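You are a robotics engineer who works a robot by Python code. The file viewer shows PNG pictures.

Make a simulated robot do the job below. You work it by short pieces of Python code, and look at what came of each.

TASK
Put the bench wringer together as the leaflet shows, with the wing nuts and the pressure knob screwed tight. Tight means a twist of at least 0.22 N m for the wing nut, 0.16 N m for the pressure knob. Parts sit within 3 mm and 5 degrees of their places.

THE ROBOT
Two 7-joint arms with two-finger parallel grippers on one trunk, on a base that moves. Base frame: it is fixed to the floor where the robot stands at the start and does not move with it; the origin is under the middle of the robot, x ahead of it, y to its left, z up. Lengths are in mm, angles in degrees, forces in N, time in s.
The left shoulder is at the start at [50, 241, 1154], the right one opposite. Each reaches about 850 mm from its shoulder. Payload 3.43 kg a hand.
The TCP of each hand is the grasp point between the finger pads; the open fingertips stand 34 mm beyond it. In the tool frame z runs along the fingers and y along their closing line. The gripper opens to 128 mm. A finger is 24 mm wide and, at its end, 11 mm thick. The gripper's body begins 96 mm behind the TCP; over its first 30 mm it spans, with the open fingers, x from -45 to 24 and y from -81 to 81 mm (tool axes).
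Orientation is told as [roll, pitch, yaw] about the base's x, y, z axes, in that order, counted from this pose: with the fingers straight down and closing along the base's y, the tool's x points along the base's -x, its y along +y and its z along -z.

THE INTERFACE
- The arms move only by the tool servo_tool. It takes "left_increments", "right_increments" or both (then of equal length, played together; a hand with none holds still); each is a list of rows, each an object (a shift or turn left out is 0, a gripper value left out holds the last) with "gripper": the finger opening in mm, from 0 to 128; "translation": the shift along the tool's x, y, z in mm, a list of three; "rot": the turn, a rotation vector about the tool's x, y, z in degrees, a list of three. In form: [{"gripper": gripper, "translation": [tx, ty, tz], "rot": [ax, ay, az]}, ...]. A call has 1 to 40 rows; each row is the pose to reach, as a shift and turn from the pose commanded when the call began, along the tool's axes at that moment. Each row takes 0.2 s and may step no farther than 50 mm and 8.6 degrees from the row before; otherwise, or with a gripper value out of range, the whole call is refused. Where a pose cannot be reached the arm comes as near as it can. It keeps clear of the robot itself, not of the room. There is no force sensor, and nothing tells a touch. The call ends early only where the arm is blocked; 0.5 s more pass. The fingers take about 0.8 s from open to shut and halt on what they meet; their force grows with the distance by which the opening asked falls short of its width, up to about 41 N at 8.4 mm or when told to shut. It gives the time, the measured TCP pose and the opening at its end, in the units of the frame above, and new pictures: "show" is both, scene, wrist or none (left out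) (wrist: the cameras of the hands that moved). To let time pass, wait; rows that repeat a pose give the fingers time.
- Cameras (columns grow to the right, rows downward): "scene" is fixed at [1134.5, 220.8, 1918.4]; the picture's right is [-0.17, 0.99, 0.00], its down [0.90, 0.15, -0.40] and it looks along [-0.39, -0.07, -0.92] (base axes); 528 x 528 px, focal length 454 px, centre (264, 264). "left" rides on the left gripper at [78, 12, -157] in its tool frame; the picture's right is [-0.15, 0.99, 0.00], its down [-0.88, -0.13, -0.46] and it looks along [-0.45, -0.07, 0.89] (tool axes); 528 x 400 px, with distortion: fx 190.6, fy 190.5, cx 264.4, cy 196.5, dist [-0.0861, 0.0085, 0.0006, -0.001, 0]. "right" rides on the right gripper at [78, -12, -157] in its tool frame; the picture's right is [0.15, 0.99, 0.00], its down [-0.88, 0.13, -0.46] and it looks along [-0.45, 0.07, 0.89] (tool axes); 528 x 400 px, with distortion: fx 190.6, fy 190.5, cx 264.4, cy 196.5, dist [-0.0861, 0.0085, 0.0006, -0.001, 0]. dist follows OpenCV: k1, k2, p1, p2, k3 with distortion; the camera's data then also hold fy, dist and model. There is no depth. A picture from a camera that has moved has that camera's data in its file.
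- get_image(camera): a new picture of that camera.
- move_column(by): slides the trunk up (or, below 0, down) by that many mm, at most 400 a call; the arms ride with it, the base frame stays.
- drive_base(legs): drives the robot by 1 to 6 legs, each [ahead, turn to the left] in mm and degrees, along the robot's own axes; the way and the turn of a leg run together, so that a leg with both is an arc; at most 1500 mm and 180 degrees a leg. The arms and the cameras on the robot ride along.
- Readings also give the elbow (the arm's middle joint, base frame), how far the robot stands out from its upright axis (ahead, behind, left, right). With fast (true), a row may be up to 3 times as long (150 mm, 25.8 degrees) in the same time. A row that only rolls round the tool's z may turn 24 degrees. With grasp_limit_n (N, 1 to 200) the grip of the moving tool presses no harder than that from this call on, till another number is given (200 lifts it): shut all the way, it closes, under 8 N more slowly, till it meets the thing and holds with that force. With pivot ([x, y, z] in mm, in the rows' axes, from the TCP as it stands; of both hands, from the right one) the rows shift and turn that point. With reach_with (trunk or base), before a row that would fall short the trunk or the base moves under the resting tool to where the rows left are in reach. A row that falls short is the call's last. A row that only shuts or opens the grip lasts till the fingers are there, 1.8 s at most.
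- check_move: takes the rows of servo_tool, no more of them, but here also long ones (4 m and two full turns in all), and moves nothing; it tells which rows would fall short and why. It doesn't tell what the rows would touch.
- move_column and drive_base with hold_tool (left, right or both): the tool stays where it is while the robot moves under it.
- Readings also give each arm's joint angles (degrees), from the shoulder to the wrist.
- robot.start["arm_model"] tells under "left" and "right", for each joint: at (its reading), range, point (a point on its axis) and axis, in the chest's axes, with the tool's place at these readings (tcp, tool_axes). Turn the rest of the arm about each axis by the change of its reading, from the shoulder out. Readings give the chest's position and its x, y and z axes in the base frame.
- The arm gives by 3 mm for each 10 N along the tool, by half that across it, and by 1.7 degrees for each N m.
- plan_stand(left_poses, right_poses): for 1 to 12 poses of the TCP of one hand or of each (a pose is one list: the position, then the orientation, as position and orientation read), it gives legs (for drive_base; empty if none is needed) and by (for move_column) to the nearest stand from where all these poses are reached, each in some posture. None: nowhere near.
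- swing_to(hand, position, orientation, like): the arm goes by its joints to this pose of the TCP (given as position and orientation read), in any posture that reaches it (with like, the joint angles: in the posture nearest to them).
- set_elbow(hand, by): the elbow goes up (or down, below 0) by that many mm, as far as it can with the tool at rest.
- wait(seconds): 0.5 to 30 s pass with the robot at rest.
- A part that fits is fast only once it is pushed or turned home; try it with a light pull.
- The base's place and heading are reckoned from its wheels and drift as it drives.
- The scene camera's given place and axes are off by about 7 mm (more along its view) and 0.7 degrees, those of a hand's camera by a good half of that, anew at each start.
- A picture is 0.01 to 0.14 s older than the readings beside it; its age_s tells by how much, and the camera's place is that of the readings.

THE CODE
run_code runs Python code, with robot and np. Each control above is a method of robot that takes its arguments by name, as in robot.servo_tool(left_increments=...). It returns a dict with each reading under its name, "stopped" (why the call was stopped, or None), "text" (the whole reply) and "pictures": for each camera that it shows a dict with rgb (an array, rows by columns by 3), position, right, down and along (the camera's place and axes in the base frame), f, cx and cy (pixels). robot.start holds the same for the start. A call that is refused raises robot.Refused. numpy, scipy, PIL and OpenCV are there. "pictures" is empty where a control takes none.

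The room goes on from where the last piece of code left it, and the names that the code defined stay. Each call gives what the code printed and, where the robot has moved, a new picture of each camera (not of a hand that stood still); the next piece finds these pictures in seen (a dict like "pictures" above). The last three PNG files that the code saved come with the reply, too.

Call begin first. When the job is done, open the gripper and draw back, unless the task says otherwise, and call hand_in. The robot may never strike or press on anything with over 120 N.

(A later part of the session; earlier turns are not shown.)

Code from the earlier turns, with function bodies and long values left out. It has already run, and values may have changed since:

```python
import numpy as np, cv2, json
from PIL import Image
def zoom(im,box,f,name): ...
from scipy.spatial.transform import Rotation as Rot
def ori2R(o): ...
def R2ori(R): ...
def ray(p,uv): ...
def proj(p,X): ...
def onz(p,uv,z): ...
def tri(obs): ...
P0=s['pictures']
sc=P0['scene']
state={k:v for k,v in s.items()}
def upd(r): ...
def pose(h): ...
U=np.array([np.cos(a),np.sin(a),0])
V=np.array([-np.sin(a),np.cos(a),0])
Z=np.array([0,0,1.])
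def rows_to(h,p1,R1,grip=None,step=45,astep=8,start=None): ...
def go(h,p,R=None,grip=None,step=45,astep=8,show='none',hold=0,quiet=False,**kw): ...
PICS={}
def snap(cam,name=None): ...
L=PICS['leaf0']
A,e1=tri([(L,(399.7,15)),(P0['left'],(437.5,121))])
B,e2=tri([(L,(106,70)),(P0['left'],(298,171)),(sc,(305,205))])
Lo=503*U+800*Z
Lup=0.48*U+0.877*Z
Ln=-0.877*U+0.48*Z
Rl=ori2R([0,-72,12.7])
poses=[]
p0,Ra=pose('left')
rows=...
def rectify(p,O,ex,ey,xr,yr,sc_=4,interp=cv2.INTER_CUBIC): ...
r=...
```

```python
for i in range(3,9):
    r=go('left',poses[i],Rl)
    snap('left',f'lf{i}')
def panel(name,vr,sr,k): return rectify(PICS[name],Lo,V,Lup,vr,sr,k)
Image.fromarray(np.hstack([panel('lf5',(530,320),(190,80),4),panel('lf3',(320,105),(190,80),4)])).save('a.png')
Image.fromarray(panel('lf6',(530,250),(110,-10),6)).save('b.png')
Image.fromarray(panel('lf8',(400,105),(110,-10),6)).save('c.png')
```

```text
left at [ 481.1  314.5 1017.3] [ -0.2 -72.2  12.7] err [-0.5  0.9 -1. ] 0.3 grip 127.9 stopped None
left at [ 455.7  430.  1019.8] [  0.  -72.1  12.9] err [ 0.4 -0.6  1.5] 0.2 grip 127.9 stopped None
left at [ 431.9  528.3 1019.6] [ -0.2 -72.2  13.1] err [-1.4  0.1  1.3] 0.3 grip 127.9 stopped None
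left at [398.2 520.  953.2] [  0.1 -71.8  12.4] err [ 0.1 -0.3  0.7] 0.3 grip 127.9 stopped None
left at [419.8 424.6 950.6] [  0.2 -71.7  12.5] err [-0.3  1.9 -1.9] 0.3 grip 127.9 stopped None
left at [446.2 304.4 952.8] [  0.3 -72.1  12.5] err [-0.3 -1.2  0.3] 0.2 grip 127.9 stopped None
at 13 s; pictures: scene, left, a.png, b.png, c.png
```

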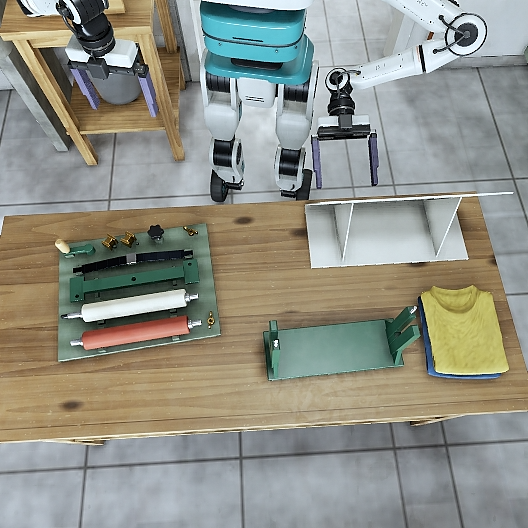

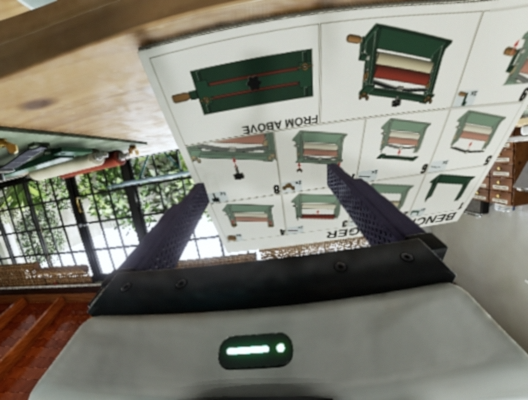

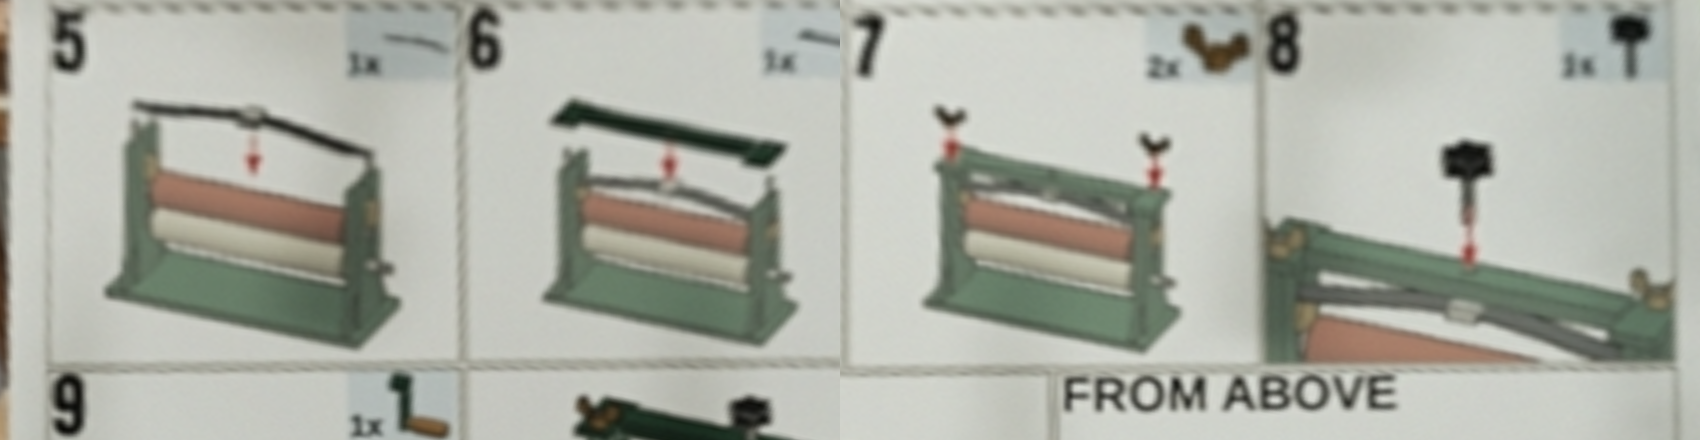

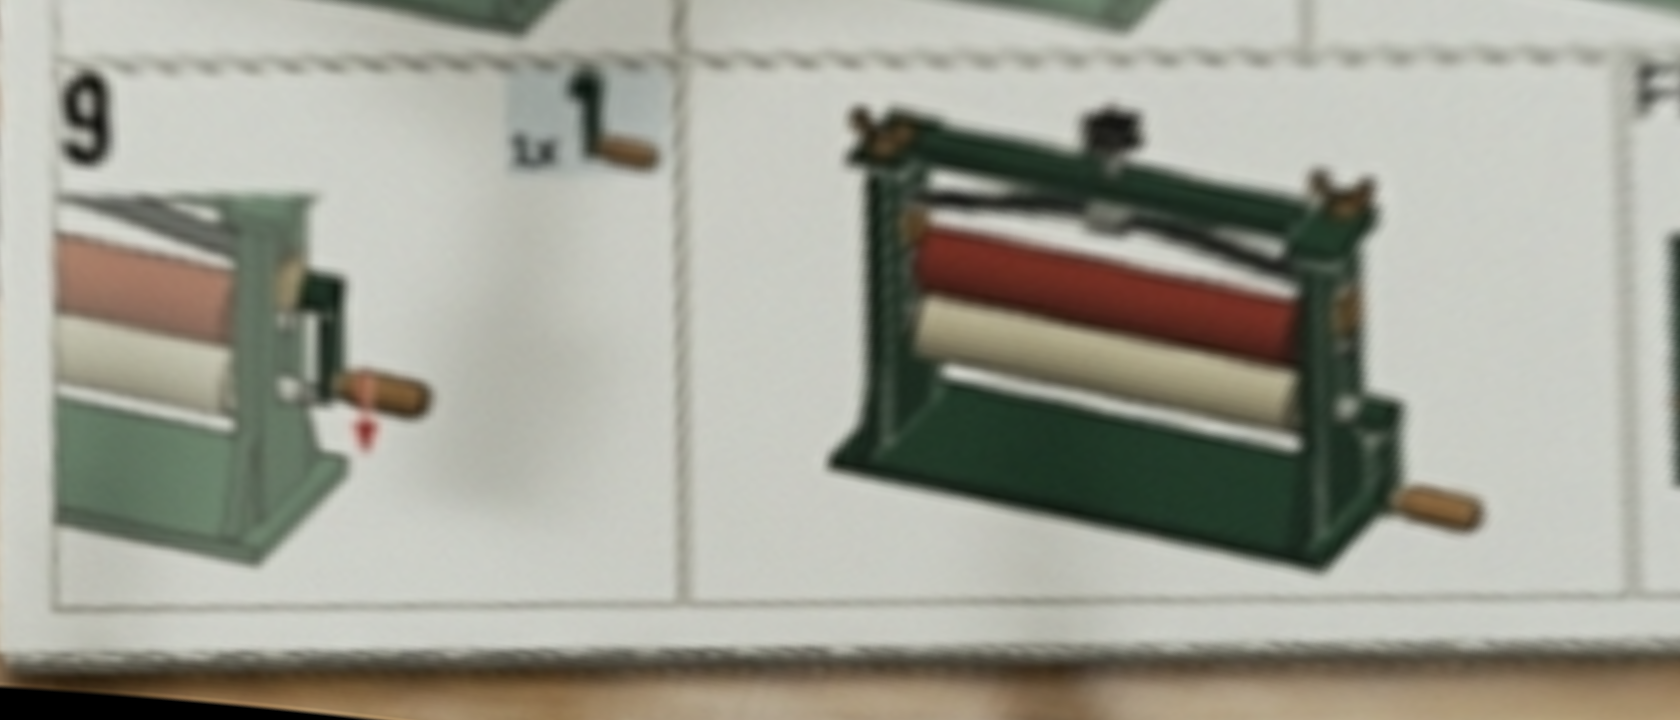

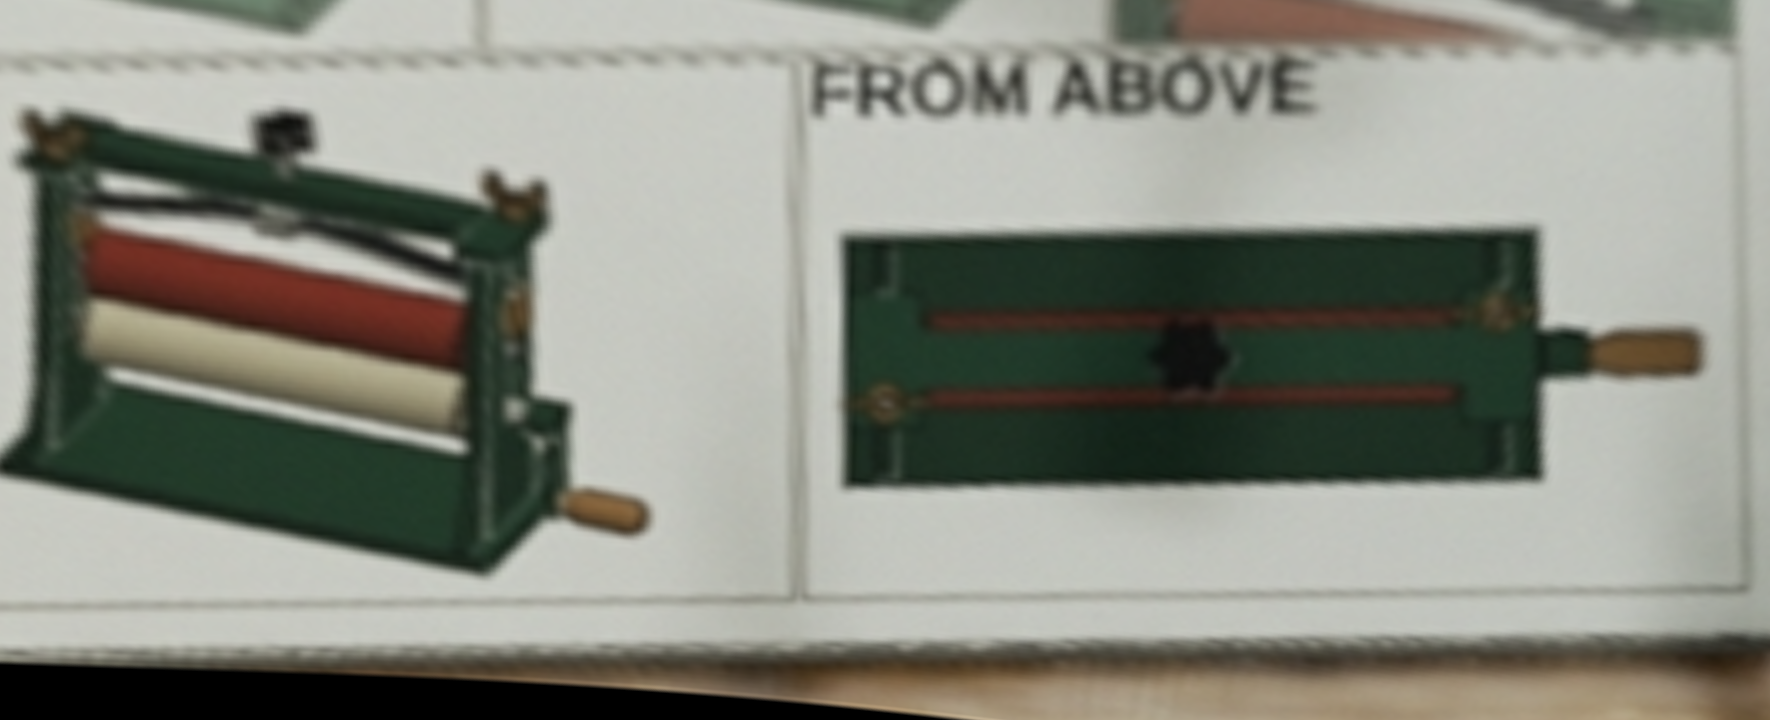

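```python
def uvz(p): p=np.array(p,float);return np.array([p@U,p@V,p[2]])
def W(u,v,z): return u*U+v*V+z*Z
r=go('left',W(400,260,1080),ori2R([0,-50,12.7]))
r=go('left',W(470,260,1200),ori2R([0,-25,12.7]))
pl=snap('left','ov0')
def PS(p,yaw=12.7,pitch=0): return [float(x) for x in p]+[0,pitch,yaw]
fr=[PS(W(890,300,1010)),PS(W(945,0,1010)),PS(W(915,150,1060)),PS(W(915,150,900))]
tr=[PS(W(850,-360,840)),PS(W(600,-500,840)),PS(W(580,-200,840))]
for kw in (dict(left_poses=fr),dict(right_poses=fr),dict(right_poses=fr+tr),dict(left_poses=fr+tr),dict(left_poses=fr,right_poses=tr)):
    try:
        r=robot.plan_stand(**kw);print(list(kw),r['text'] if r else r)
    except Exception as e: print(e)
print(state['stands out'])
```

```text
left at [426.5 311.6 977.7] [  0.8 -67.9  11.9] err [  93.4  -30.  -102.3] 17.9 grip 127.9 stopped None
left at [426.1 312.7 976.7] [  0.7 -68.   12. ] err [  24.8  -44.3 -223.3] 43.0 grip 127.9 stopped None
['left_poses'] legs: [[300.0, 0.0], [0.0, -15.0]]
by: 0.0
['right_poses'] legs: [[0.0, 18.4], [237.2, 0.0], [0.0, 71.6]]
by: 0.0
['right_poses'] legs: [[0.0, 33.7], [270.4, 0.0], [0.0, 26.3]]
by: 0.0
['left_poses'] legs: [[0.0, -26.6], [335.4, 0.0], [0.0, -3.4]]
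by: 0.0
['left_poses', 'right_poses'] legs: None
by: None
[503.0, 280.0, 595.0, 513.0]
at 14 s; pictures: scene, left
```

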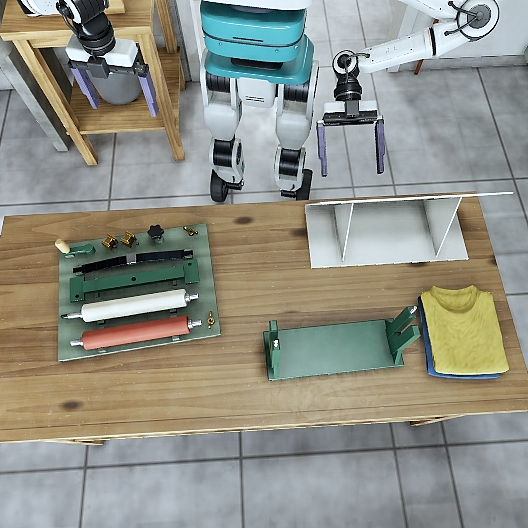

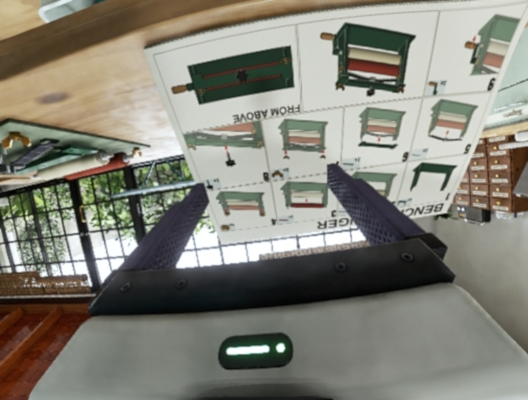

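```python
print(state['left_joint angles'],state['left_elbow'],state['chest position'])
def chk(h,pl_,start=None,full=False):
    p0,Ra=start if start is not None else pose(h)
    rows=[]
    for p,R in pl_:
        R=np.array(R,float)
        if R.shape==(3,):R=ori2R(R)
        rows.append({'translation':(Ra.T@(np.array(p)-p0)).tolist(),'rot':Rot.from_matrix(Ra.T@R).as_rotvec(degrees=True).tolist()})
    r=robot.check_move(**{h+'_increments':rows})
    return r if full else r['text']
print(chk('left',[(W(470,400,990),[0,-68,12.7]),(W(520,400,1090),[0,-50,12.7]),(W(540,300,1180),[0,-25,12.7]),(W(620,200,1180),[0,-25,12.7])]))
r=chk('left',[(W(470,400,990),[0,-68,12.7])],full=True);print(r.keys())
```

```text
[70.9, 73.5, -116.7, 143.7, -20.1, -84.4, 109.1] [144.7, 532.4, 1179.9] [-1.2, -0.4, 1223.1]
left hand would fall short: row 1 (row 1: joint 4 at its end (1 is at the shoulder); short by 178.0 mm and 0.0 degrees; another posture of the arm reaches the last pose; with reach_with the robot looks for a place from which the rows are in reach)
dict_keys(['stopped', 'text', 'left hand would fall short', 'pictures'])
at 14 s; pictures: scene
```

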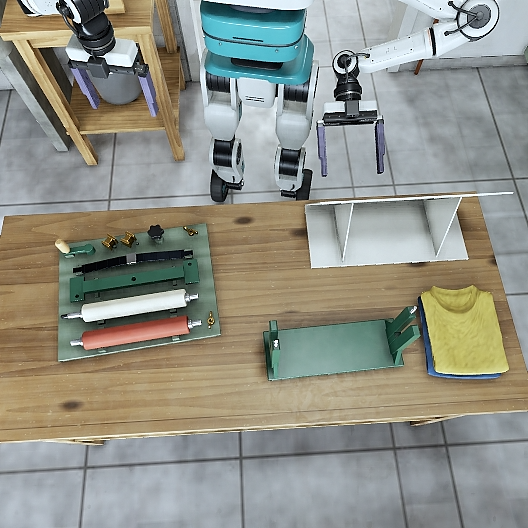

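```python
CMD={}
def resync(h=None):
    for k in ([h] if h else ['left','right']): CMD[k]=pose(k)
resync()
def asR(R):
    R=np.array(R,float);return ori2R(R) if R.shape==(3,) else R
def mkrows(h,wps,step=45,astep=8,grip=None):
    p0,Ra=CMD[h];rows=[];pp,Rp=p0,Ra
    for w in wps:
        p,R=np.array(w[0],float),(Rp if w[1] is None else asR(w[1]))
        g=w[2] if len(w)>2 else grip
        rv=Rot.from_matrix(Rp.T@R).as_rotvec(degrees=True)
        n=int(max(1,np.ceil(np.linalg.norm(p-pp)/step-1e-6),np.ceil(np.linalg.norm(rv)/astep-1e-6)))
        for i in range(1,n+1):
            pi=pp+(p-pp)*i/n;Ri=Rp@Rot.from_rotvec(rv*i/n,degrees=True).as_matrix()
            r={'translation':(Ra.T@(pi-p0)).tolist(),'rot':Rot.from_matrix(Ra.T@Ri).as_rotvec(degrees=True).tolist()}
            if g is not None:r['gripper']=float(g)
            rows.append(r)
        pp,Rp=p,R
    return rows,pp,Rp
class Short(Exception):pass
def rep(h):
    p1,R1=pose(h);p,R=CMD[h]
    print(f"{h} uvz",uvz(p1),'ori',np.array(state[h+'_orientation']),'err',uvz(p1-p),Rot.from_matrix(R1@R.T).as_rotvec(degrees=True),'grip',state[h+'_gripper_width'],'j',np.round(state[h+'_joint angles']).astype(int).tolist())
def path(h,wps,step=45,astep=8,grip=None,hold=0,check=True,quiet=False,**kw):
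    rows,p,R=mkrows(h,wps,step,astep,grip)
    rows+=[rows[-1]]*hold
    assert len(rows)<=40,len(rows)
    if check:
        t=robot.check_move(**{h+'_increments':rows})['text']
        if 'every row is in reach' not in t: raise Short(t)
    r=upd(robot.servo_tool(**{h+'_increments':rows},**kw))
    CMD[h]=(p,R)
    bad=r['stopped'] or 'short' in r['text']
    if not quiet or bad:rep(h)
    if bad:
        print(r['text']);resync(h);raise Short('stopped')
    return r
def go(h,p,R=None,**kw): return path(h,[(p,R)],**kw)
def rel(h,d,**kw): return go(h,CMD[h][0]+np.array(d,float),None,**kw)
def test(h,wps):
    rows,_,_=mkrows(h,wps,150,25)
    return robot.check_move(**{h+'_increments':rows})['text']
r=path('left',[(W(490,400,977),None),(W(520,420,1090),[0,-45,12.7]),(W(540,400,1170),[0,-20,12.7])])
r=path('left',[(W(680,250,1200),[0,-20,12.7])])
print(r['text'])
snap('left','ov0');
```

```text
left uvz [ 539.4  400.5 1168.5] ori [ -0.2 -19.4  12.9] err [-0.6  0.5 -1.5] [-0.3  0.5  0.1] grip 127.9 j [3, 126, -5, 97, 121, -66, 17]
left uvz [ 678.1  251.1 1197.8] ori [ -0.1 -19.7  12.9] err [-1.9  1.1 -2.2] [-0.2  0.3  0.2] grip 127.9 j [-44, 142, 42, 65, 119, -75, 26]
clock: 18.8
left_position: [606.3, 394.0, 1197.8]
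left_orientation: [-0.1, -19.7, 12.9]
left_gripper_width: 127.9
left_joint angles: [-43.7, 141.6, 41.7, 64.8, 118.9, -74.7, 25.8]
left_elbow: [233.1, 425.4, 1394.0]
right_position: [454.7, -225.6, 1128.9]
right_orientation: [0.0, 0.0, -0.1]
right_gripper_width: 127.9
right_joint angles: [91.3, 43.5, -65.8, 98.4, 94.9, -114.6, 56.3]
right_elbow: [287.9, -441.8, 1239.5]
left joints allow a turn about the tool's z of: [200.0, -150.0]
trunk travel left (down, up): [-395.0, 6.0]
robot x, y, heading: [4.8, 0.0, 0.2]
stands out: [645.0, 280.0, 495.0, 512.0]
chest position: [-1.3, 0.5, 1224.1]
chest axes: [[1.0, 0.0001, 0.0004], [-0.0001, 1.0, -0.0002], [-0.0004, 0.0002, 1.0]]
at 19 s; pictures: scene, left
```

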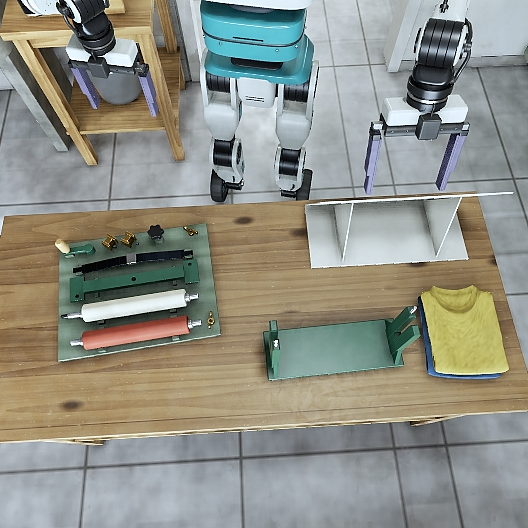

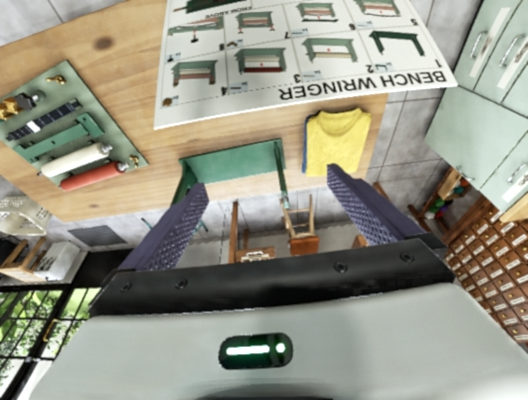

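```python
def crop(p,box,k,name=None,grid=10):
    x0,y0,x1,y1=box
    im=np.asarray(p['rgb'] if isinstance(p,dict) else p,np.uint8)
    M=np.array([[k,0,-k*x0],[0,k,-k*y0]],float)
    o=cv2.warpAffine(im,M,(int((x1-x0)*k),int((y1-y0)*k)),flags=cv2.INTER_CUBIC)
    if grid:
        for x in range(int(np.ceil(x0/grid))*grid,int(x1),grid):
            X=int((x-x0)*k);cv2.line(o,(X,0),(X,8),(255,255,0),1);cv2.putText(o,str(x),(X-12,20),0,0.4,(255,255,0),1)
        for y in range(int(np.ceil(y0/grid))*grid,int(y1),grid):
            Y=int((y-y0)*k);cv2.line(o,(0,Y),(8,Y),(255,255,0),1);cv2.putText(o,str(y),(10,Y+4),0,0.4,(255,255,0),1)
    if name:Image.fromarray(o).save(name)
    return o
crop(PICS['ov0'],(160,120,320,230),8,'a.png')
# average scene pictures
def avg(cam,n=6,name=None):
    ps=[snap(cam) for i in range(n)]
    p=dict(ps[-1]);p['rgb']=np.mean([q['rgb'] for q in ps],0).round().astype(np.uint8)
    if name:PICS[name]=p
    return p
S0=avg('scene',6,'S0')
crop(S0,(250,295,430,390),8,'b.png')
AM=robot.start['arm_model']
def fk(h,q):
    m=AM[h];T=np.eye(4);pts=[];axs=[]
    for i in range(7):
        a=np.array(m['axis'][i]);c=np.array(m['point'][i])
        pts.append(T[:3,:3]@c+T[:3,3]);axs.append(T[:3,:3]@a)
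        Ri=Rot.from_rotvec(a/np.linalg.norm(a)*(q[i]-m['at'][i]),degrees=True).as_matrix()
        Ti=np.eye(4);Ti[:3,:3]=Ri;Ti[:3,3]=c-Ri@c;T=T@Ti
    return T[:3,:3]@np.array(m['tcp'])+T[:3,3],T[:3,:3]@np.array(m['tool_axes']).T,np.array(pts),np.array(axs)
for h in('left','right'):
    p,R,pts,_=fk(h,state[h+'_joint angles']);print(p+state['chest position'],R2ori(R),pts[3]+state['chest position'])
for q4 in (2,10,20,30,45,60,90,144):
    q=list(AM['left']['at']);q[3]=q4;_,_,pts,_=fk('left',q);print(q4,np.linalg.norm(pts[5]-pts[1]))
```

```text
[ 606.6  394.6 1198.8] [ -0.1 -19.7  12.9] [ 233.   423.8 1395.4]
[ 454.  -225.9 1128.3] [ 0.  -0.1 -0.1] [ 285.9 -440.8 1237.7]
2 610.6668108747509
10 611.2190546744407
20 607.7240200953004
30 599.605107491473
45 578.9017689429124
60 548.296574822115
90 459.6385266347976
144 226.65440041861535
at 19 s; pictures: a.png, b.png
```

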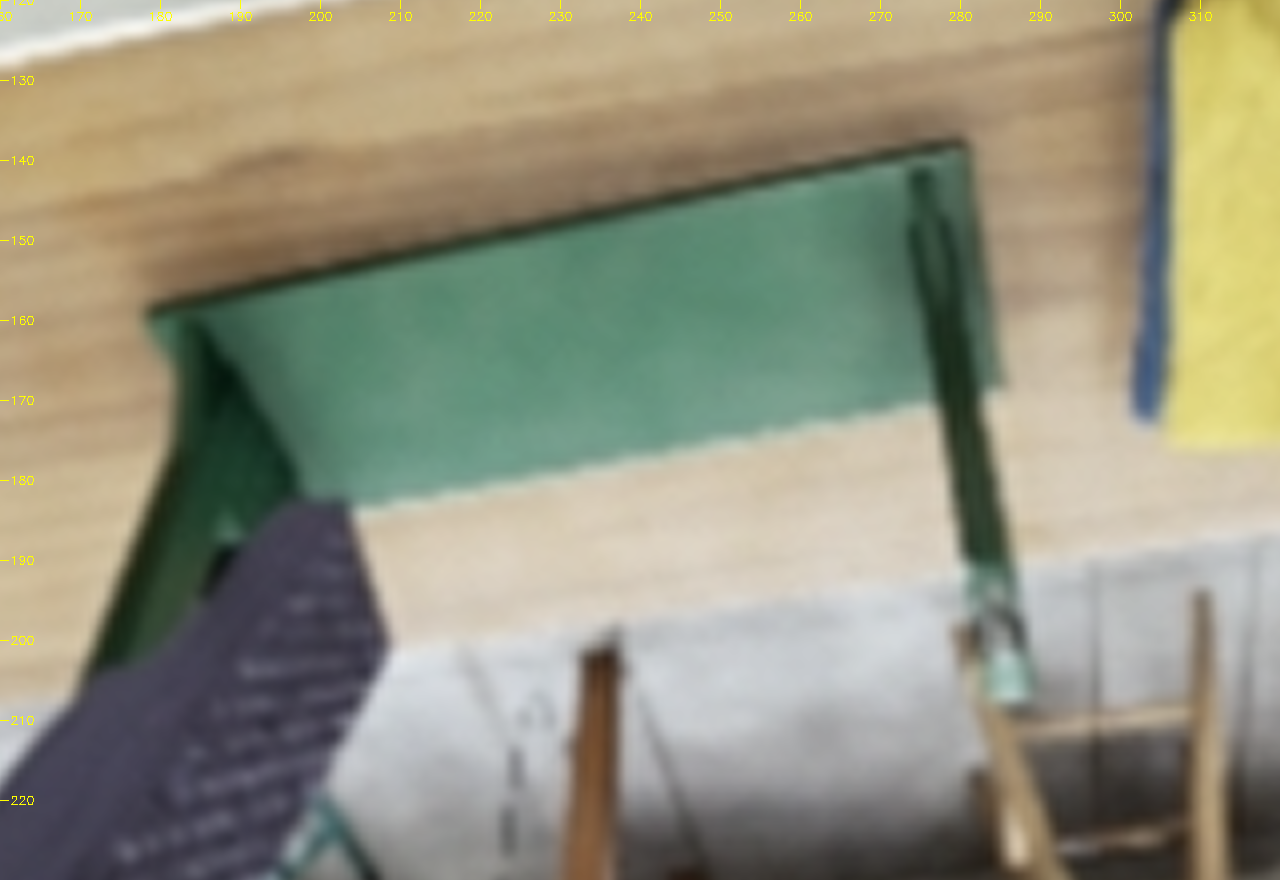

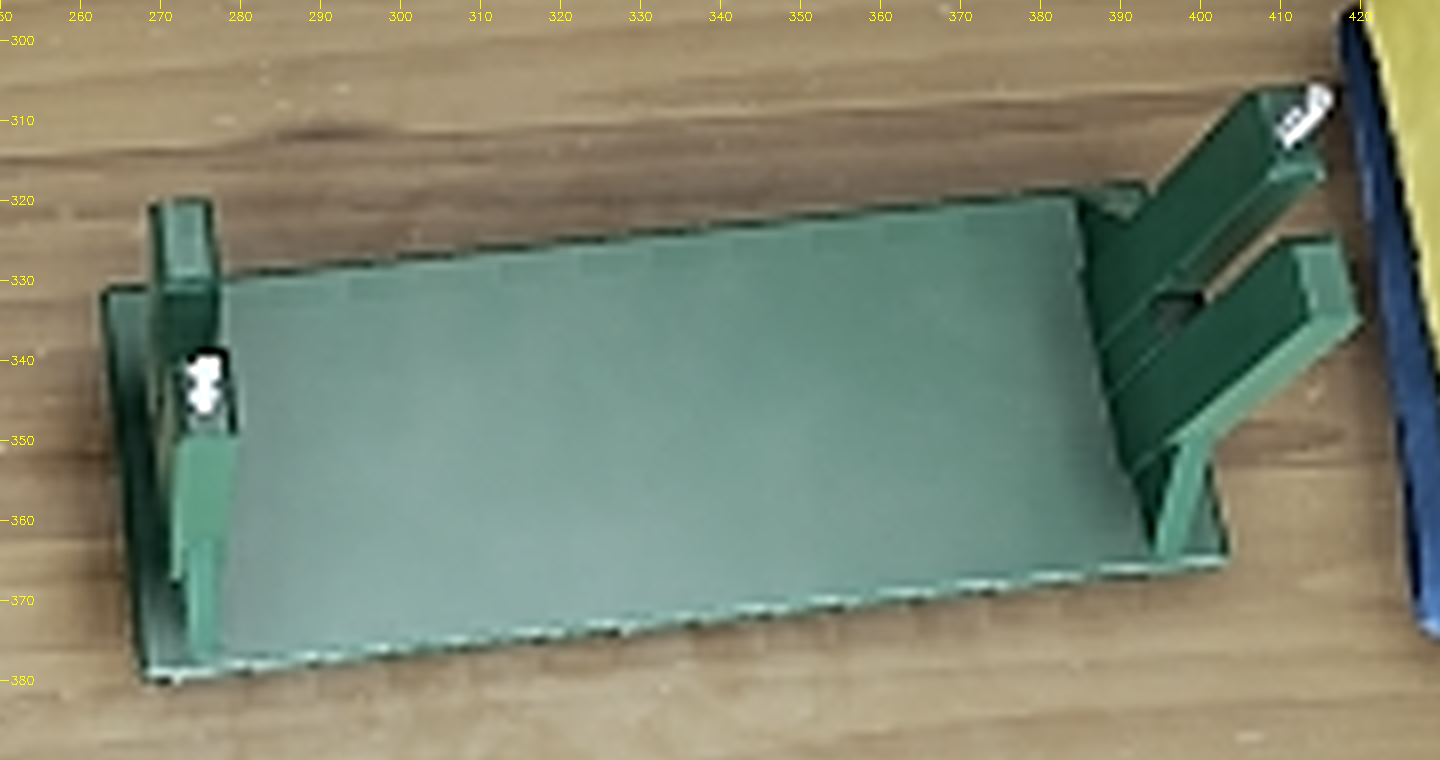

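```python
O=PICS['ov0']
for n,a_,b_ in (('NR',(262.8,331),(178.5,159.5)),('NL',(393,318),(280.7,138.5)),('FL',(403.3,364.5),(285.3,168)),('topL far',(416.5,335.5),(286.2,208)),('topL near',(409.7,306),(283.3,190.5))):
    X,e=tri([(S0,a_),(O,b_)]);print(n,uvz(X),e)
for n,uv in (('NR',(262.8,331)),('NL',(393,318)),('FL',(403.3,364.5)),('FR',(267.8,378.5))): print(n,uvz(onz(S0,uv,808)))
for n,uv in (('R near',(272.5,320)),('R far',(275.7,349.3)),('L near',(409.7,306)),('L far',(416.7,335.5))): print(n,uvz(onz(S0,uv,980)))
for uv in ((153,127),(457,85)): print('leaflet top',uvz(onz(O,uv,1062)))
crop(P0['left'],(0,0,330,130),4,'a.png',20)
crop(sc,(170,0,350,210),5,'b.png',10)
```

```text
NR [859.6 -22.7 825.4] [2.5 2.5]
NL [844.1 300.4 823.3] [6.1 6.1]
FL [959.5 307.6 817.7] [5.8 5.8]
topL far [ 936.6  286.2 1007.9] [4.5 4.5]
topL near [ 872.6  283.5 1007.1] [5.3 5.3]
NR [856.4 -20.4 808. ]
NL [841.  311.4 808. ]
FL [958.9 316.6 808. ]
FR [974.  -14.8 808. ]
R near [879.8  -0.5 980. ]
R far [943.2   2.2 980. ]
L near [864.9 298.6 980. ]
L far [930.5 301.4 980. ]
leaflet top [ 652.7  101.  1062. ]
leaflet top [ 650.4  532.2 1062. ]
at 19 s; pictures: a.png, b.png
```

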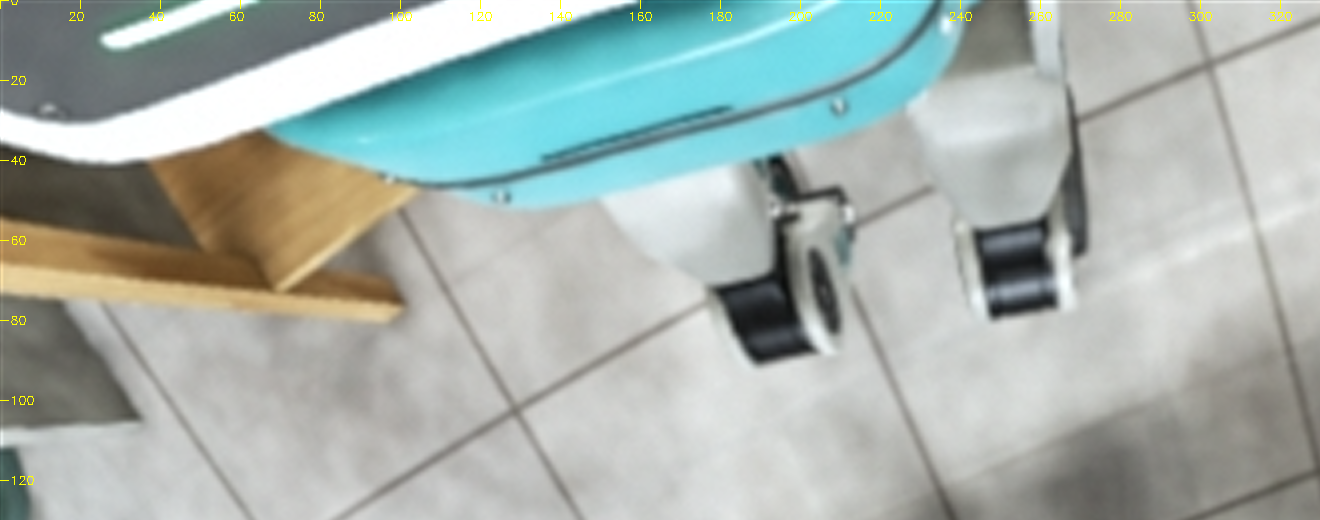

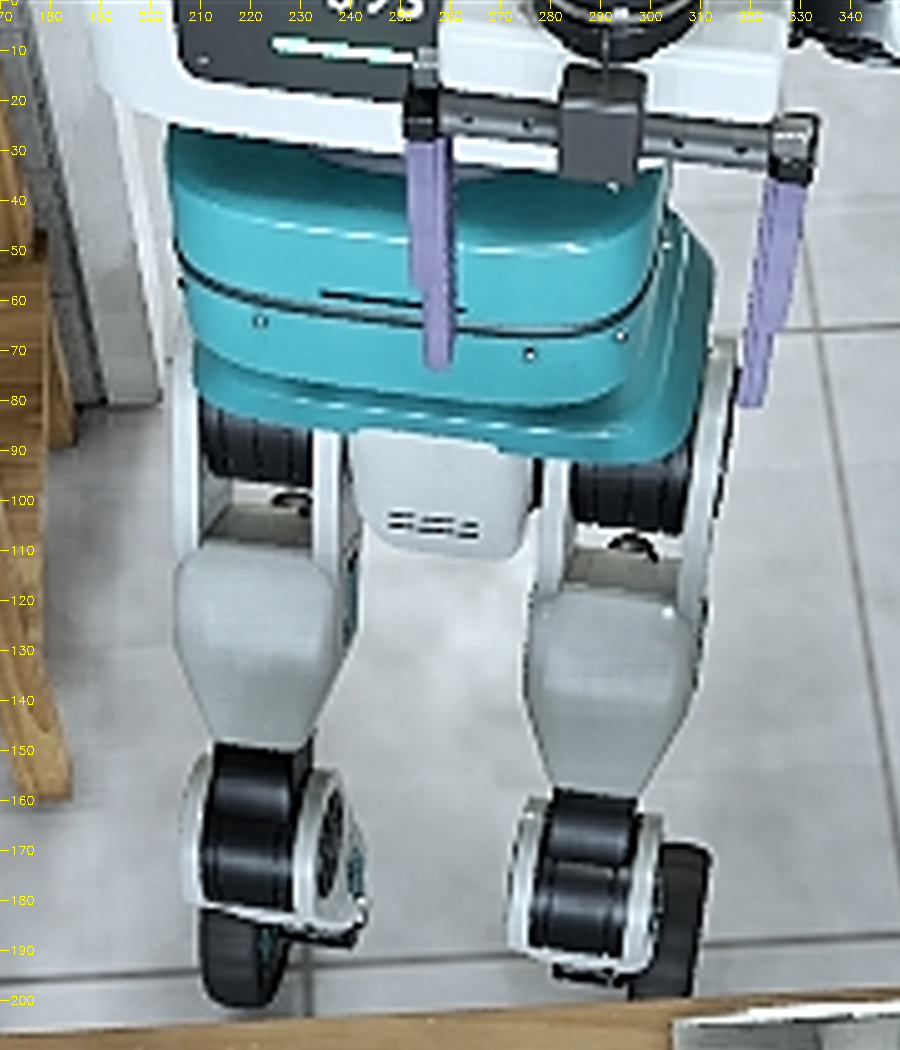

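```python
PL=P0['left']
for a_,b_ in (((222,64.3),(125.5,49)),((275.8,70.7),(209.5,26.5)),((210.5,12.5),(12,27)),((220,181),(195,90)),((286,188),(255,79))):
    print(tri([(sc,a_),(PL,b_)]))
crop(PICS['leaf0'],(0,0,528,120),3,'a.png',20)
crop(P0['right'],(100,0,528,220),3,'b.png',20)
```

```text
(array([150.5, -64.1, 978.9]), array([1.3, 1.3]))
(array([149. ,  84.6, 978.7]), array([4.3, 4.3]))
(array([ 158.7,  -75.9, 1141.3]), array([0.7, 0.7]))
(array([ 182.5, -122.8,  444.2]), array([12.9, 12.9]))
(array([180.4, 133.9, 449.8]), array([11.8, 11.8]))
at 19 s; pictures: a.png, b.png
```

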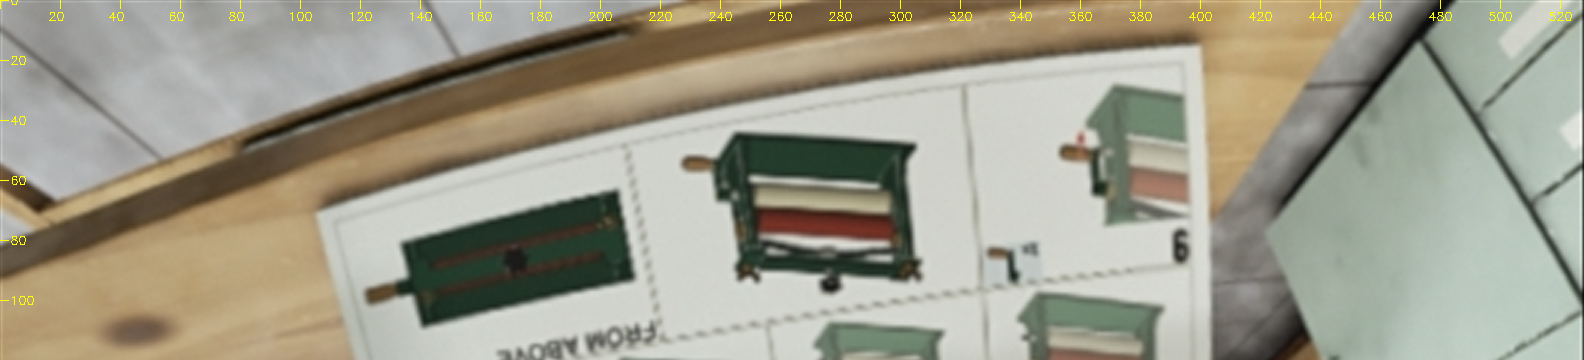

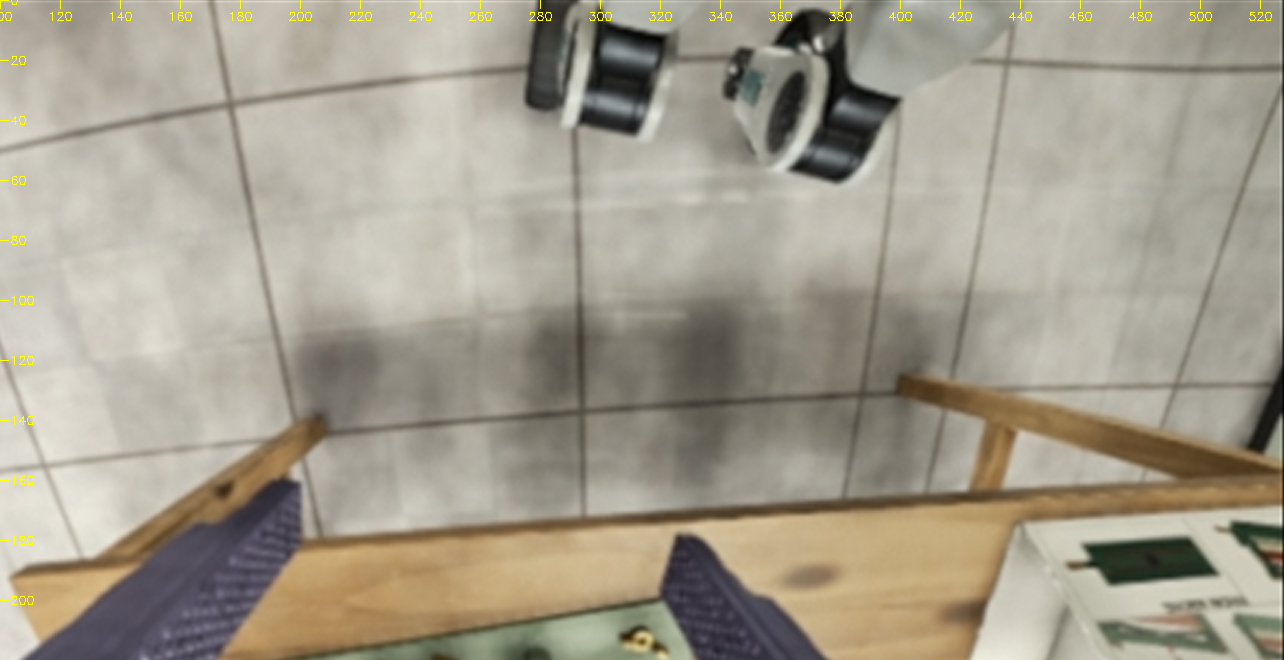

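```python
from scipy.optimize import least_squares
def ik(h,p,R,q0,w=0.02,elbow_z=None):
    rg=np.array(AM[h]['range']);q0=np.clip(np.array(q0,float),rg[:,0]+1.01,rg[:,1]-1.01)
    def f(q):
        pp,RR,pts,_=fk(h,q)
        r=[pp-p,Rot.from_matrix(RR@R.T).as_rotvec(degrees=True)*4,(q-q0)*w]
        if elbow_z is not None:r.append([(pts[3][2]-elbow_z)*0.05])
        return np.concatenate(r)
    s_=least_squares(f,q0,bounds=(rg[:,0]+1,rg[:,1]-1),max_nfev=60)
    return s_.x,np.linalg.norm(s_.fun[:6])
for n,uv,z in (('crank hub',(89,249),820),('crank handle',(66,250),830),('bushA',(110,242),820),('bushB',(129,240),820),('knob',(156,232),860),('nut1',(191,232),815),('nut2',(211,321),815),('spring',(131,258),850),('bar',(134,279),830),('cream',(134,306),840),('red',(135,333),840)):
    print(n,uvz(onz(S0,uv,z)))
def chestT(u,v,rel,z=1224):
    return W(u,v,z),Rot.from_euler('z',12.7+rel,degrees=True).as_matrix()
targets=dict(lst=(875,298,1040),rst=(932,2,1040),mid=(905,150,1090),midlow=(905,150,890),red=(850,-350,850),crank=(600,-490,850),nut1=(572,-205,850),nut1h=(572,-205,900),knob=(570,-300,880),nut2=(815,-160,850))
rng=np.random.default_rng(0)
def sols(h,p,R,n=12):
    rg=np.array(AM[h]['range']);out=[]
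    for i in range(n):
        q0=np.array([60,60,-50,80,60,-90,0])+rng.normal(0,40,7)
        q,e=ik(h,p,R,q0,0.002)
        if e<1: out.append((min((q-rg[:,0])[:6].min(),(rg[:,1]-q)[:6].min()),q,fk(h,q)[2][3]))
    return sorted(out,key=lambda t:-t[0])
for st in ((268,110,35),(268,150,35),(275,160,25)):
    c,Rc=chestT(*st);print(st,'shoulder',uvz(c+Rc@np.array([50,-241,0])))
    for n,t in targets.items():
        so=sols('right',Rc.T@(W(*t)-c),Rc.T@ori2R([0,0,12.7]),6)
        print('  ',n,(round(so[0][0]),np.round(so[0][1]),uvz(c+Rc@so[0][2])) if so else None)
```

```text
crank hub [ 609.  -473.2  820. ]
crank handle [ 613.6 -529.8  830. ]
bushA [ 591.1 -418.7  820. ]
bushB [ 587.9 -367.9  820. ]
knob [ 589.  -286.5  860. ]
nut1 [ 570.2 -201.6  815. ]
nut2 [ 825.3 -149.2  815. ]
spring [ 655.9 -350.4  850. ]
bar [ 706.6 -344.9  830. ]
cream [ 783.4 -337.9  840. ]
red [ 852.7 -331.4  840. ]
(268, 110, 35) shoulder [ 447.2  -58.7 1224. ]
   lst (15, array([  89.,   22.,  -77.,   55.,   82., -100.,   68.]), array([ 744.4,   31.9, 1225.7]))
   rst (19, array([ 99.,  67., -93.,  81.,  93., -96.,  48.]), array([ 719., -208., 1245.]))
   mid (18, array([107.,  46., -99.,  73., 100., -97.,  62.]), array([ 748. , -103.6, 1288.1]))
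   midlow (22, array([ 61.,  43., -59.,  74.,  67., -93.,  59.]), array([ 736. ,  -98.5, 1116.4]))
   red (44, array([  68.,  102., -103.,   72.,  106.,  -59.,    1.]), array([ 589.9, -334.6, 1236.1]))
   crank (5, array([  85.,  142., -118.,   85.,   97.,  -60.,  -25.]), array([ 372.3, -360.2, 1233.6]))
   nut1 (2, array([-60.,  10.,  54., 142.,  49., -97.,  14.]), array([ 277.8, -262.3, 1061.5]))
   nut1h None
   knob (13, array([   5.,  132., -100.,  131.,   68.,    3.,   50.]), array([ 570.6, -270.4, 1415.2]))
   nut2 (40, array([ 23.,  99., -58., 104.,  90., -55.,  43.]), array([ 622. , -313.5, 1258. ]))
(268, 150, 35) shoulder [ 447.2  -18.7 1224. ]
   lst (10, array([  84.,   29.,  -68.,   65.,   77., -105.,   69.]), array([ 752.8,   33.1, 1203.1]))
   rst (20, array([ 105.,   72., -101.,   82.,   94.,  -95.,   44.]), array([ 703.8, -192.1, 1250.5]))
   mid (9, array([  94.,   52.,  -77.,   78.,   89., -106.,   61.]), array([ 748.4,  -92.9, 1243. ]))
   midlow (31, array([ 70.,  52., -77.,  79.,  79., -84.,  60.]), array([ 740.2,  -99.3, 1158.8]))
   red (41, array([ 37., 100., -84.,  64., 123., -54., -12.]), array([ 608.8, -282.7, 1252.6]))
   crank (16, array([-50.,  31.,  88.,  73.,  51., -98., -43.]), array([ 390.5, -275.8, 1058.9]))
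   nut1 (7, array([  40.,  130., -112.,  137.,   57.,  -26.,   55.]), array([ 490. , -294.3, 1361.1]))
   nut1h (3, array([  5., 137., -93., 141.,  32.,  -5.,  91.]), array([ 561.6, -214.8, 1436.3]))
   knob (17, array([   0.,  130., -103.,  123.,   53.,   12.,   64.]), array([ 587.2, -227.2, 1407.2]))
   nut2 (43, array([ 29., 102., -67., 101.,  95., -52.,  35.]), array([ 609.5, -279.9, 1269.8]))
(275, 160, 25) shoulder [ 422.2  -37.3 1224. ]
   lst (18, array([ 92.,  14., -83.,  52.,  87., -97.,  63.]), array([ 722.3,   41.7, 1239. ]))
   rst (8, array([  78.,   53.,  -60.,   73.,   77., -107.,   41.]), array([ 700.9, -170.9, 1191.8]))
   mid (9, array([  93.,   36.,  -76.,   68.,   86., -106.,   57.]), array([ 729.3,  -80. , 1244.4]))
   midlow (41, array([  87.,   36., -105.,   68.,   94.,  -74.,   57.]), array([ 729.4,  -80.4, 1206.5]))
   red (48, array([ 23.,  87., -48.,  60., 100., -67.,  -5.]), array([ 575.1, -306.8, 1200.1]))
   crank (26, array([  65.,  121., -117.,   76.,  121.,  -49.,  -35.]), array([ 418.1, -343.8, 1275.7]))
   nut1 (8, array([124.,  36., 129., 136., 119.,  31.,  27.]), array([ 693.3, -123.7, 1348.7]))
   nut1h (3, array([ -52.,   24.,   61.,  141.,   59., -109.,   14.]), array([ 289. , -255.8, 1047.7]))
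   knob (14, array([  43.,  133., -102.,  124.,   93.,  -34.,   11.]), array([ 401.4, -313.7, 1364.6]))
   nut2 (47, array([ 53.,  87., -77.,  97.,  85., -67.,  36.]), array([ 580.4, -304.3, 1206.7]))
at 19 s; pictures: none, as the robot has not moved
```

```python
def swing(h,p,R,like=None):
    R=asR(R);kw={}
    if like is not None:kw['like']=[float(x) for x in like]
    r=upd(robot.swing_to(hand=h,position=[float(x) for x in p],orientation=[float(x) for x in R2ori(R)],**kw))
    CMD[h]=(np.array(p,float),R);rep(h)
    if r['stopped']:print(r['text'])
    return r
swing('left',[345,150,1250],[0,0,0],like=AM['left']['at'])
r=go('right',[440,-250,1190],[0,-10,0])
print(r['text'])
```

```text
left uvz [ 368.8   70.4 1249.3] ori [0.3 0.3 0. ] err [-0.7 -0.  -0.7] [ 0.3  0.3 -0. ] grip 127.9 j [119, 36, -74, 104, 124, -114, 78]
right uvz [ 373.8 -339.3 1189. ] ori [ 0.1 -9.8 -0.1] err [-0.5  1.3 -1. ] [ 0.1  0.2 -0.1] grip 127.9 j [106, 52, -72, 106, 100, -111, 56]
clock: 25.6
left_position: [344.4, 149.7, 1249.3]
left_orientation: [0.3, 0.3, 0.0]
left_gripper_width: 127.9
left_joint angles: [118.9, 36.5, -74.1, 104.3, 123.6, -114.1, 78.5]
left_elbow: [274.3, 407.7, 1355.0]
right_position: [439.2, -248.8, 1189.0]
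right_orientation: [0.1, -9.8, -0.1]
right_gripper_width: 127.9
right_joint angles: [105.5, 51.5, -71.8, 105.5, 100.0, -110.6, 56.4]
right_elbow: [247.1, -474.0, 1283.3]
right joints allow a turn about the tool's z of: [110.0, -230.0]
trunk travel left (down, up): [-395.0, 6.0]
robot x, y, heading: [4.9, 0.0, 0.2]
stands out: [467.0, 280.0, 476.0, 541.0]
chest position: [0.8, 0.2, 1223.2]
chest axes: [[1.0, 0.0001, -0.0002], [-0.0001, 1.0, 0.0], [0.0002, 0.0, 1.0]]
at 26 s; pictures: scene, right, left
```

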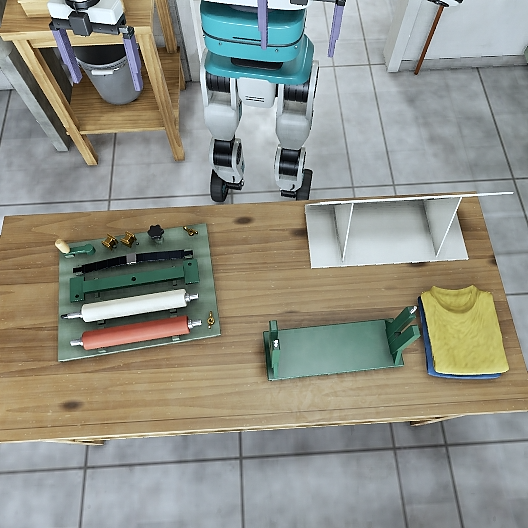

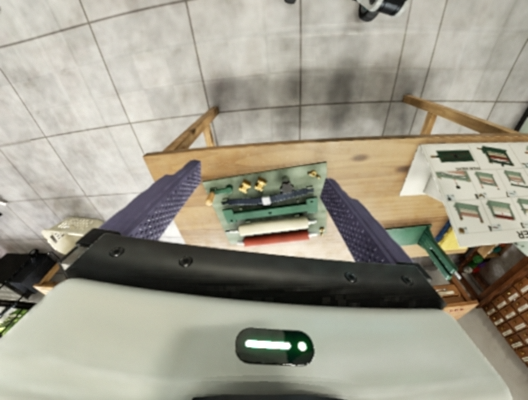

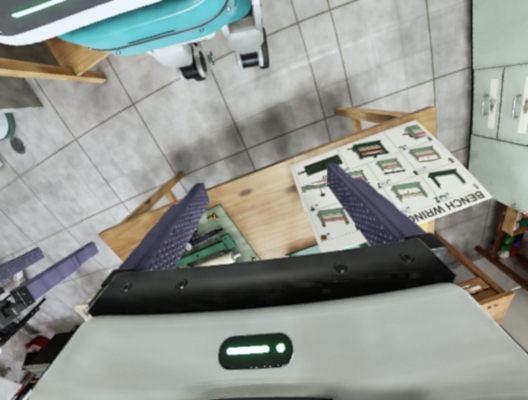

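```python
r=upd(robot.drive_base(legs=[[0,43.6],[270,0]]));print(r['text']);resync()
print(uvz(state['robot x, y, heading'][:2]+[0]))
```

```text
clock: 29.6
left_position: [334.1, 539.9, 1249.9]
left_orientation: [0.1, 0.0, 44.7]
left_gripper_width: 127.9
left_joint angles: [118.9, 36.6, -74.0, 104.5, 123.6, -114.0, 78.6]
left_elbow: [98.1, 678.1, 1353.6]
right_position: [682.3, 322.3, 1189.6]
right_orientation: [0.1, -9.9, 45.0]
right_gripper_width: 127.9
right_joint angles: [105.3, 51.5, -71.7, 105.4, 99.8, -110.6, 56.0]
right_elbow: [700.8, 31.1, 1280.8]
trunk travel left (down, up): [-395.0, 6.0]
robot x, y, heading: [194.0, 189.5, 44.4]
stands out: [466.0, 280.0, 476.0, 541.0]
chest position: [193.3, 191.4, 1224.3]
chest axes: [[0.71, 0.7042, 0.0007], [-0.7042, 0.71, 0.0], [-0.0005, -0.0005, 1.0]]
[230.9 142.2   0. ]
at 30 s; pictures: scene, right, left
```

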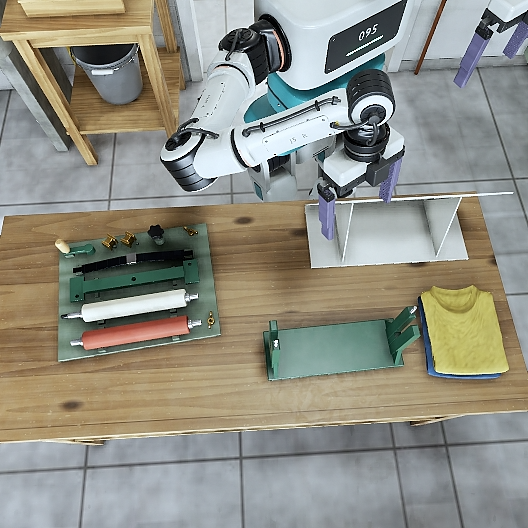

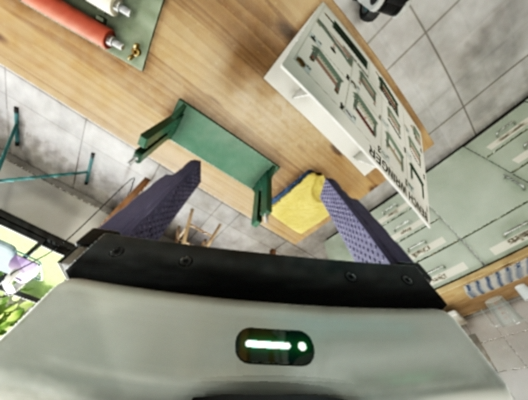

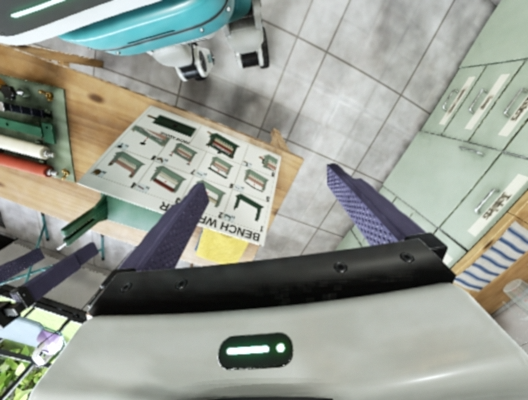

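```python
r=upd(robot.drive_base(legs=[[0,-3.5],[45,0]]));print(r['text']);resync()
print(uvz(state['robot x, y, heading'][:2]+[0]))
```

```text
clock: 31.2
left_position: [391.2, 561.9, 1248.7]
left_orientation: [0.1, 0.1, 41.1]
left_gripper_width: 127.9
left_joint angles: [118.9, 36.6, -74.0, 104.5, 123.6, -114.0, 78.6]
left_elbow: [164.3, 710.5, 1353.7]
right_position: [725.5, 323.8, 1188.2]
right_orientation: [0.1, -10.0, 41.3]
right_gripper_width: 127.9
right_joint angles: [105.3, 51.6, -71.7, 105.5, 99.8, -110.6, 56.0]
right_elbow: [728.4, 30.0, 1284.0]
trunk travel left (down, up): [-395.0, 6.0]
robot x, y, heading: [227.6, 220.4, 41.1]
stands out: [468.0, 280.0, 476.0, 541.0]
chest position: [229.4, 223.3, 1223.0]
chest axes: [[0.7534, 0.6575, -0.0009], [-0.6575, 0.7534, 0.0], [0.0006, 0.0006, 1.0]]
[270.5 165.    0. ]
at 31 s; pictures: scene, right, left
```

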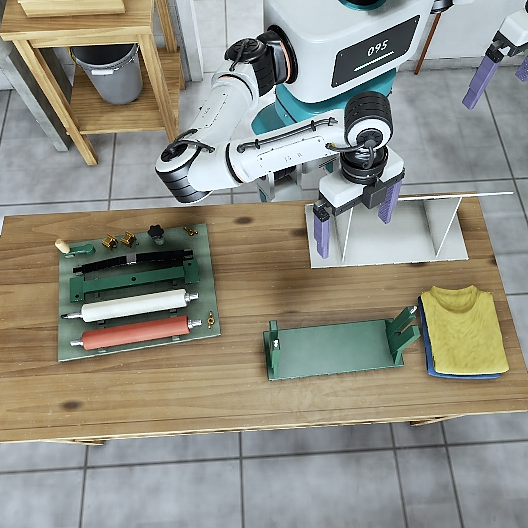

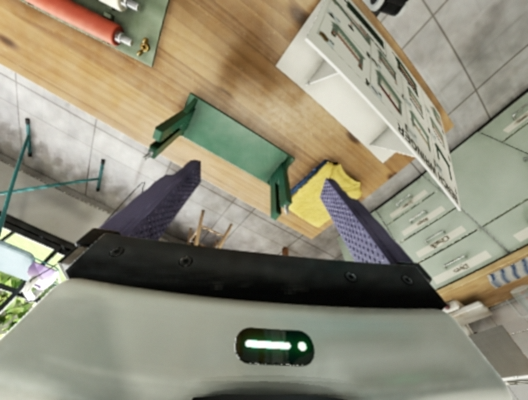

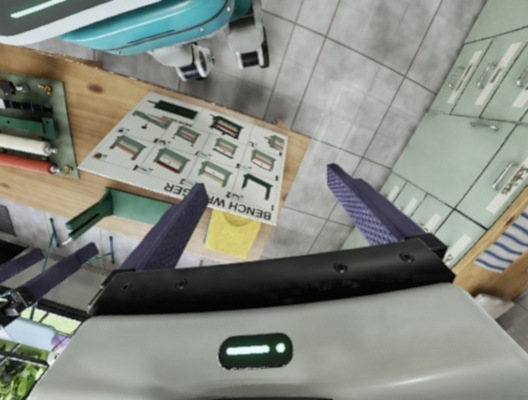

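```python
def snap(cam,name=None,n=1):
    ims=[]
    for i in range(n):
        r=robot.get_image(camera=cam);p=r['pictures'][cam];ims.append(p['rgb'])
    upd(r);p=dict(p)
    if n>1:p['rgb']=np.mean(ims,0).round().astype(np.uint8)
    if cam!='scene':
        p['tcp'],p['R']=pose(cam);p['cmd']=CMD[cam];p['q']=np.array(state[cam+'_joint angles']);p['hand']=cam;p['grip']=state[cam+'_gripper_width']
        p['chest']=(np.array(state['chest position']),np.array(state['chest axes']))
    if name:PICS[name]=p
    return p
def O_(yaw,pitch=0,roll=0): return ori2R([roll,pitch,12.7+yaw])
def mosaic(ims,cols,name):
    ims=[np.asarray(i['rgb'] if isinstance(i,dict) else i,np.uint8) for i in ims]
    h=max(i.shape[0] for i in ims);w=max(i.shape[1] for i in ims);rows=(len(ims)+cols-1)//cols
    o=np.zeros((rows*h,cols*w,3),np.uint8)
    for k,i in enumerate(ims):o[k//cols*h:k//cols*h+i.shape[0],k%cols*w:k%cols*w+i.shape[1]]=i
    Image.fromarray(o).save(name)
sv=[((860,150,1140),O_(0,-10)),((900,20,1130),O_(0,-10)),((870,60,1130),O_(45,-10)),((900,30,1130),O_(90,0)),((900,160,1130),O_(90,0)),((900,290,1130),O_(90,-10)),((880,290,1130),O_(45,-10)),((900,290,1130),O_(0,-10)),((900,220,1130),O_(-60,0)),((900,80,1130),O_(-60,0))]
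print(test('right',[(W(*p),R) for p,R in sv]))
```

```text
every row is in reach
at 31 s; pictures: scene
```

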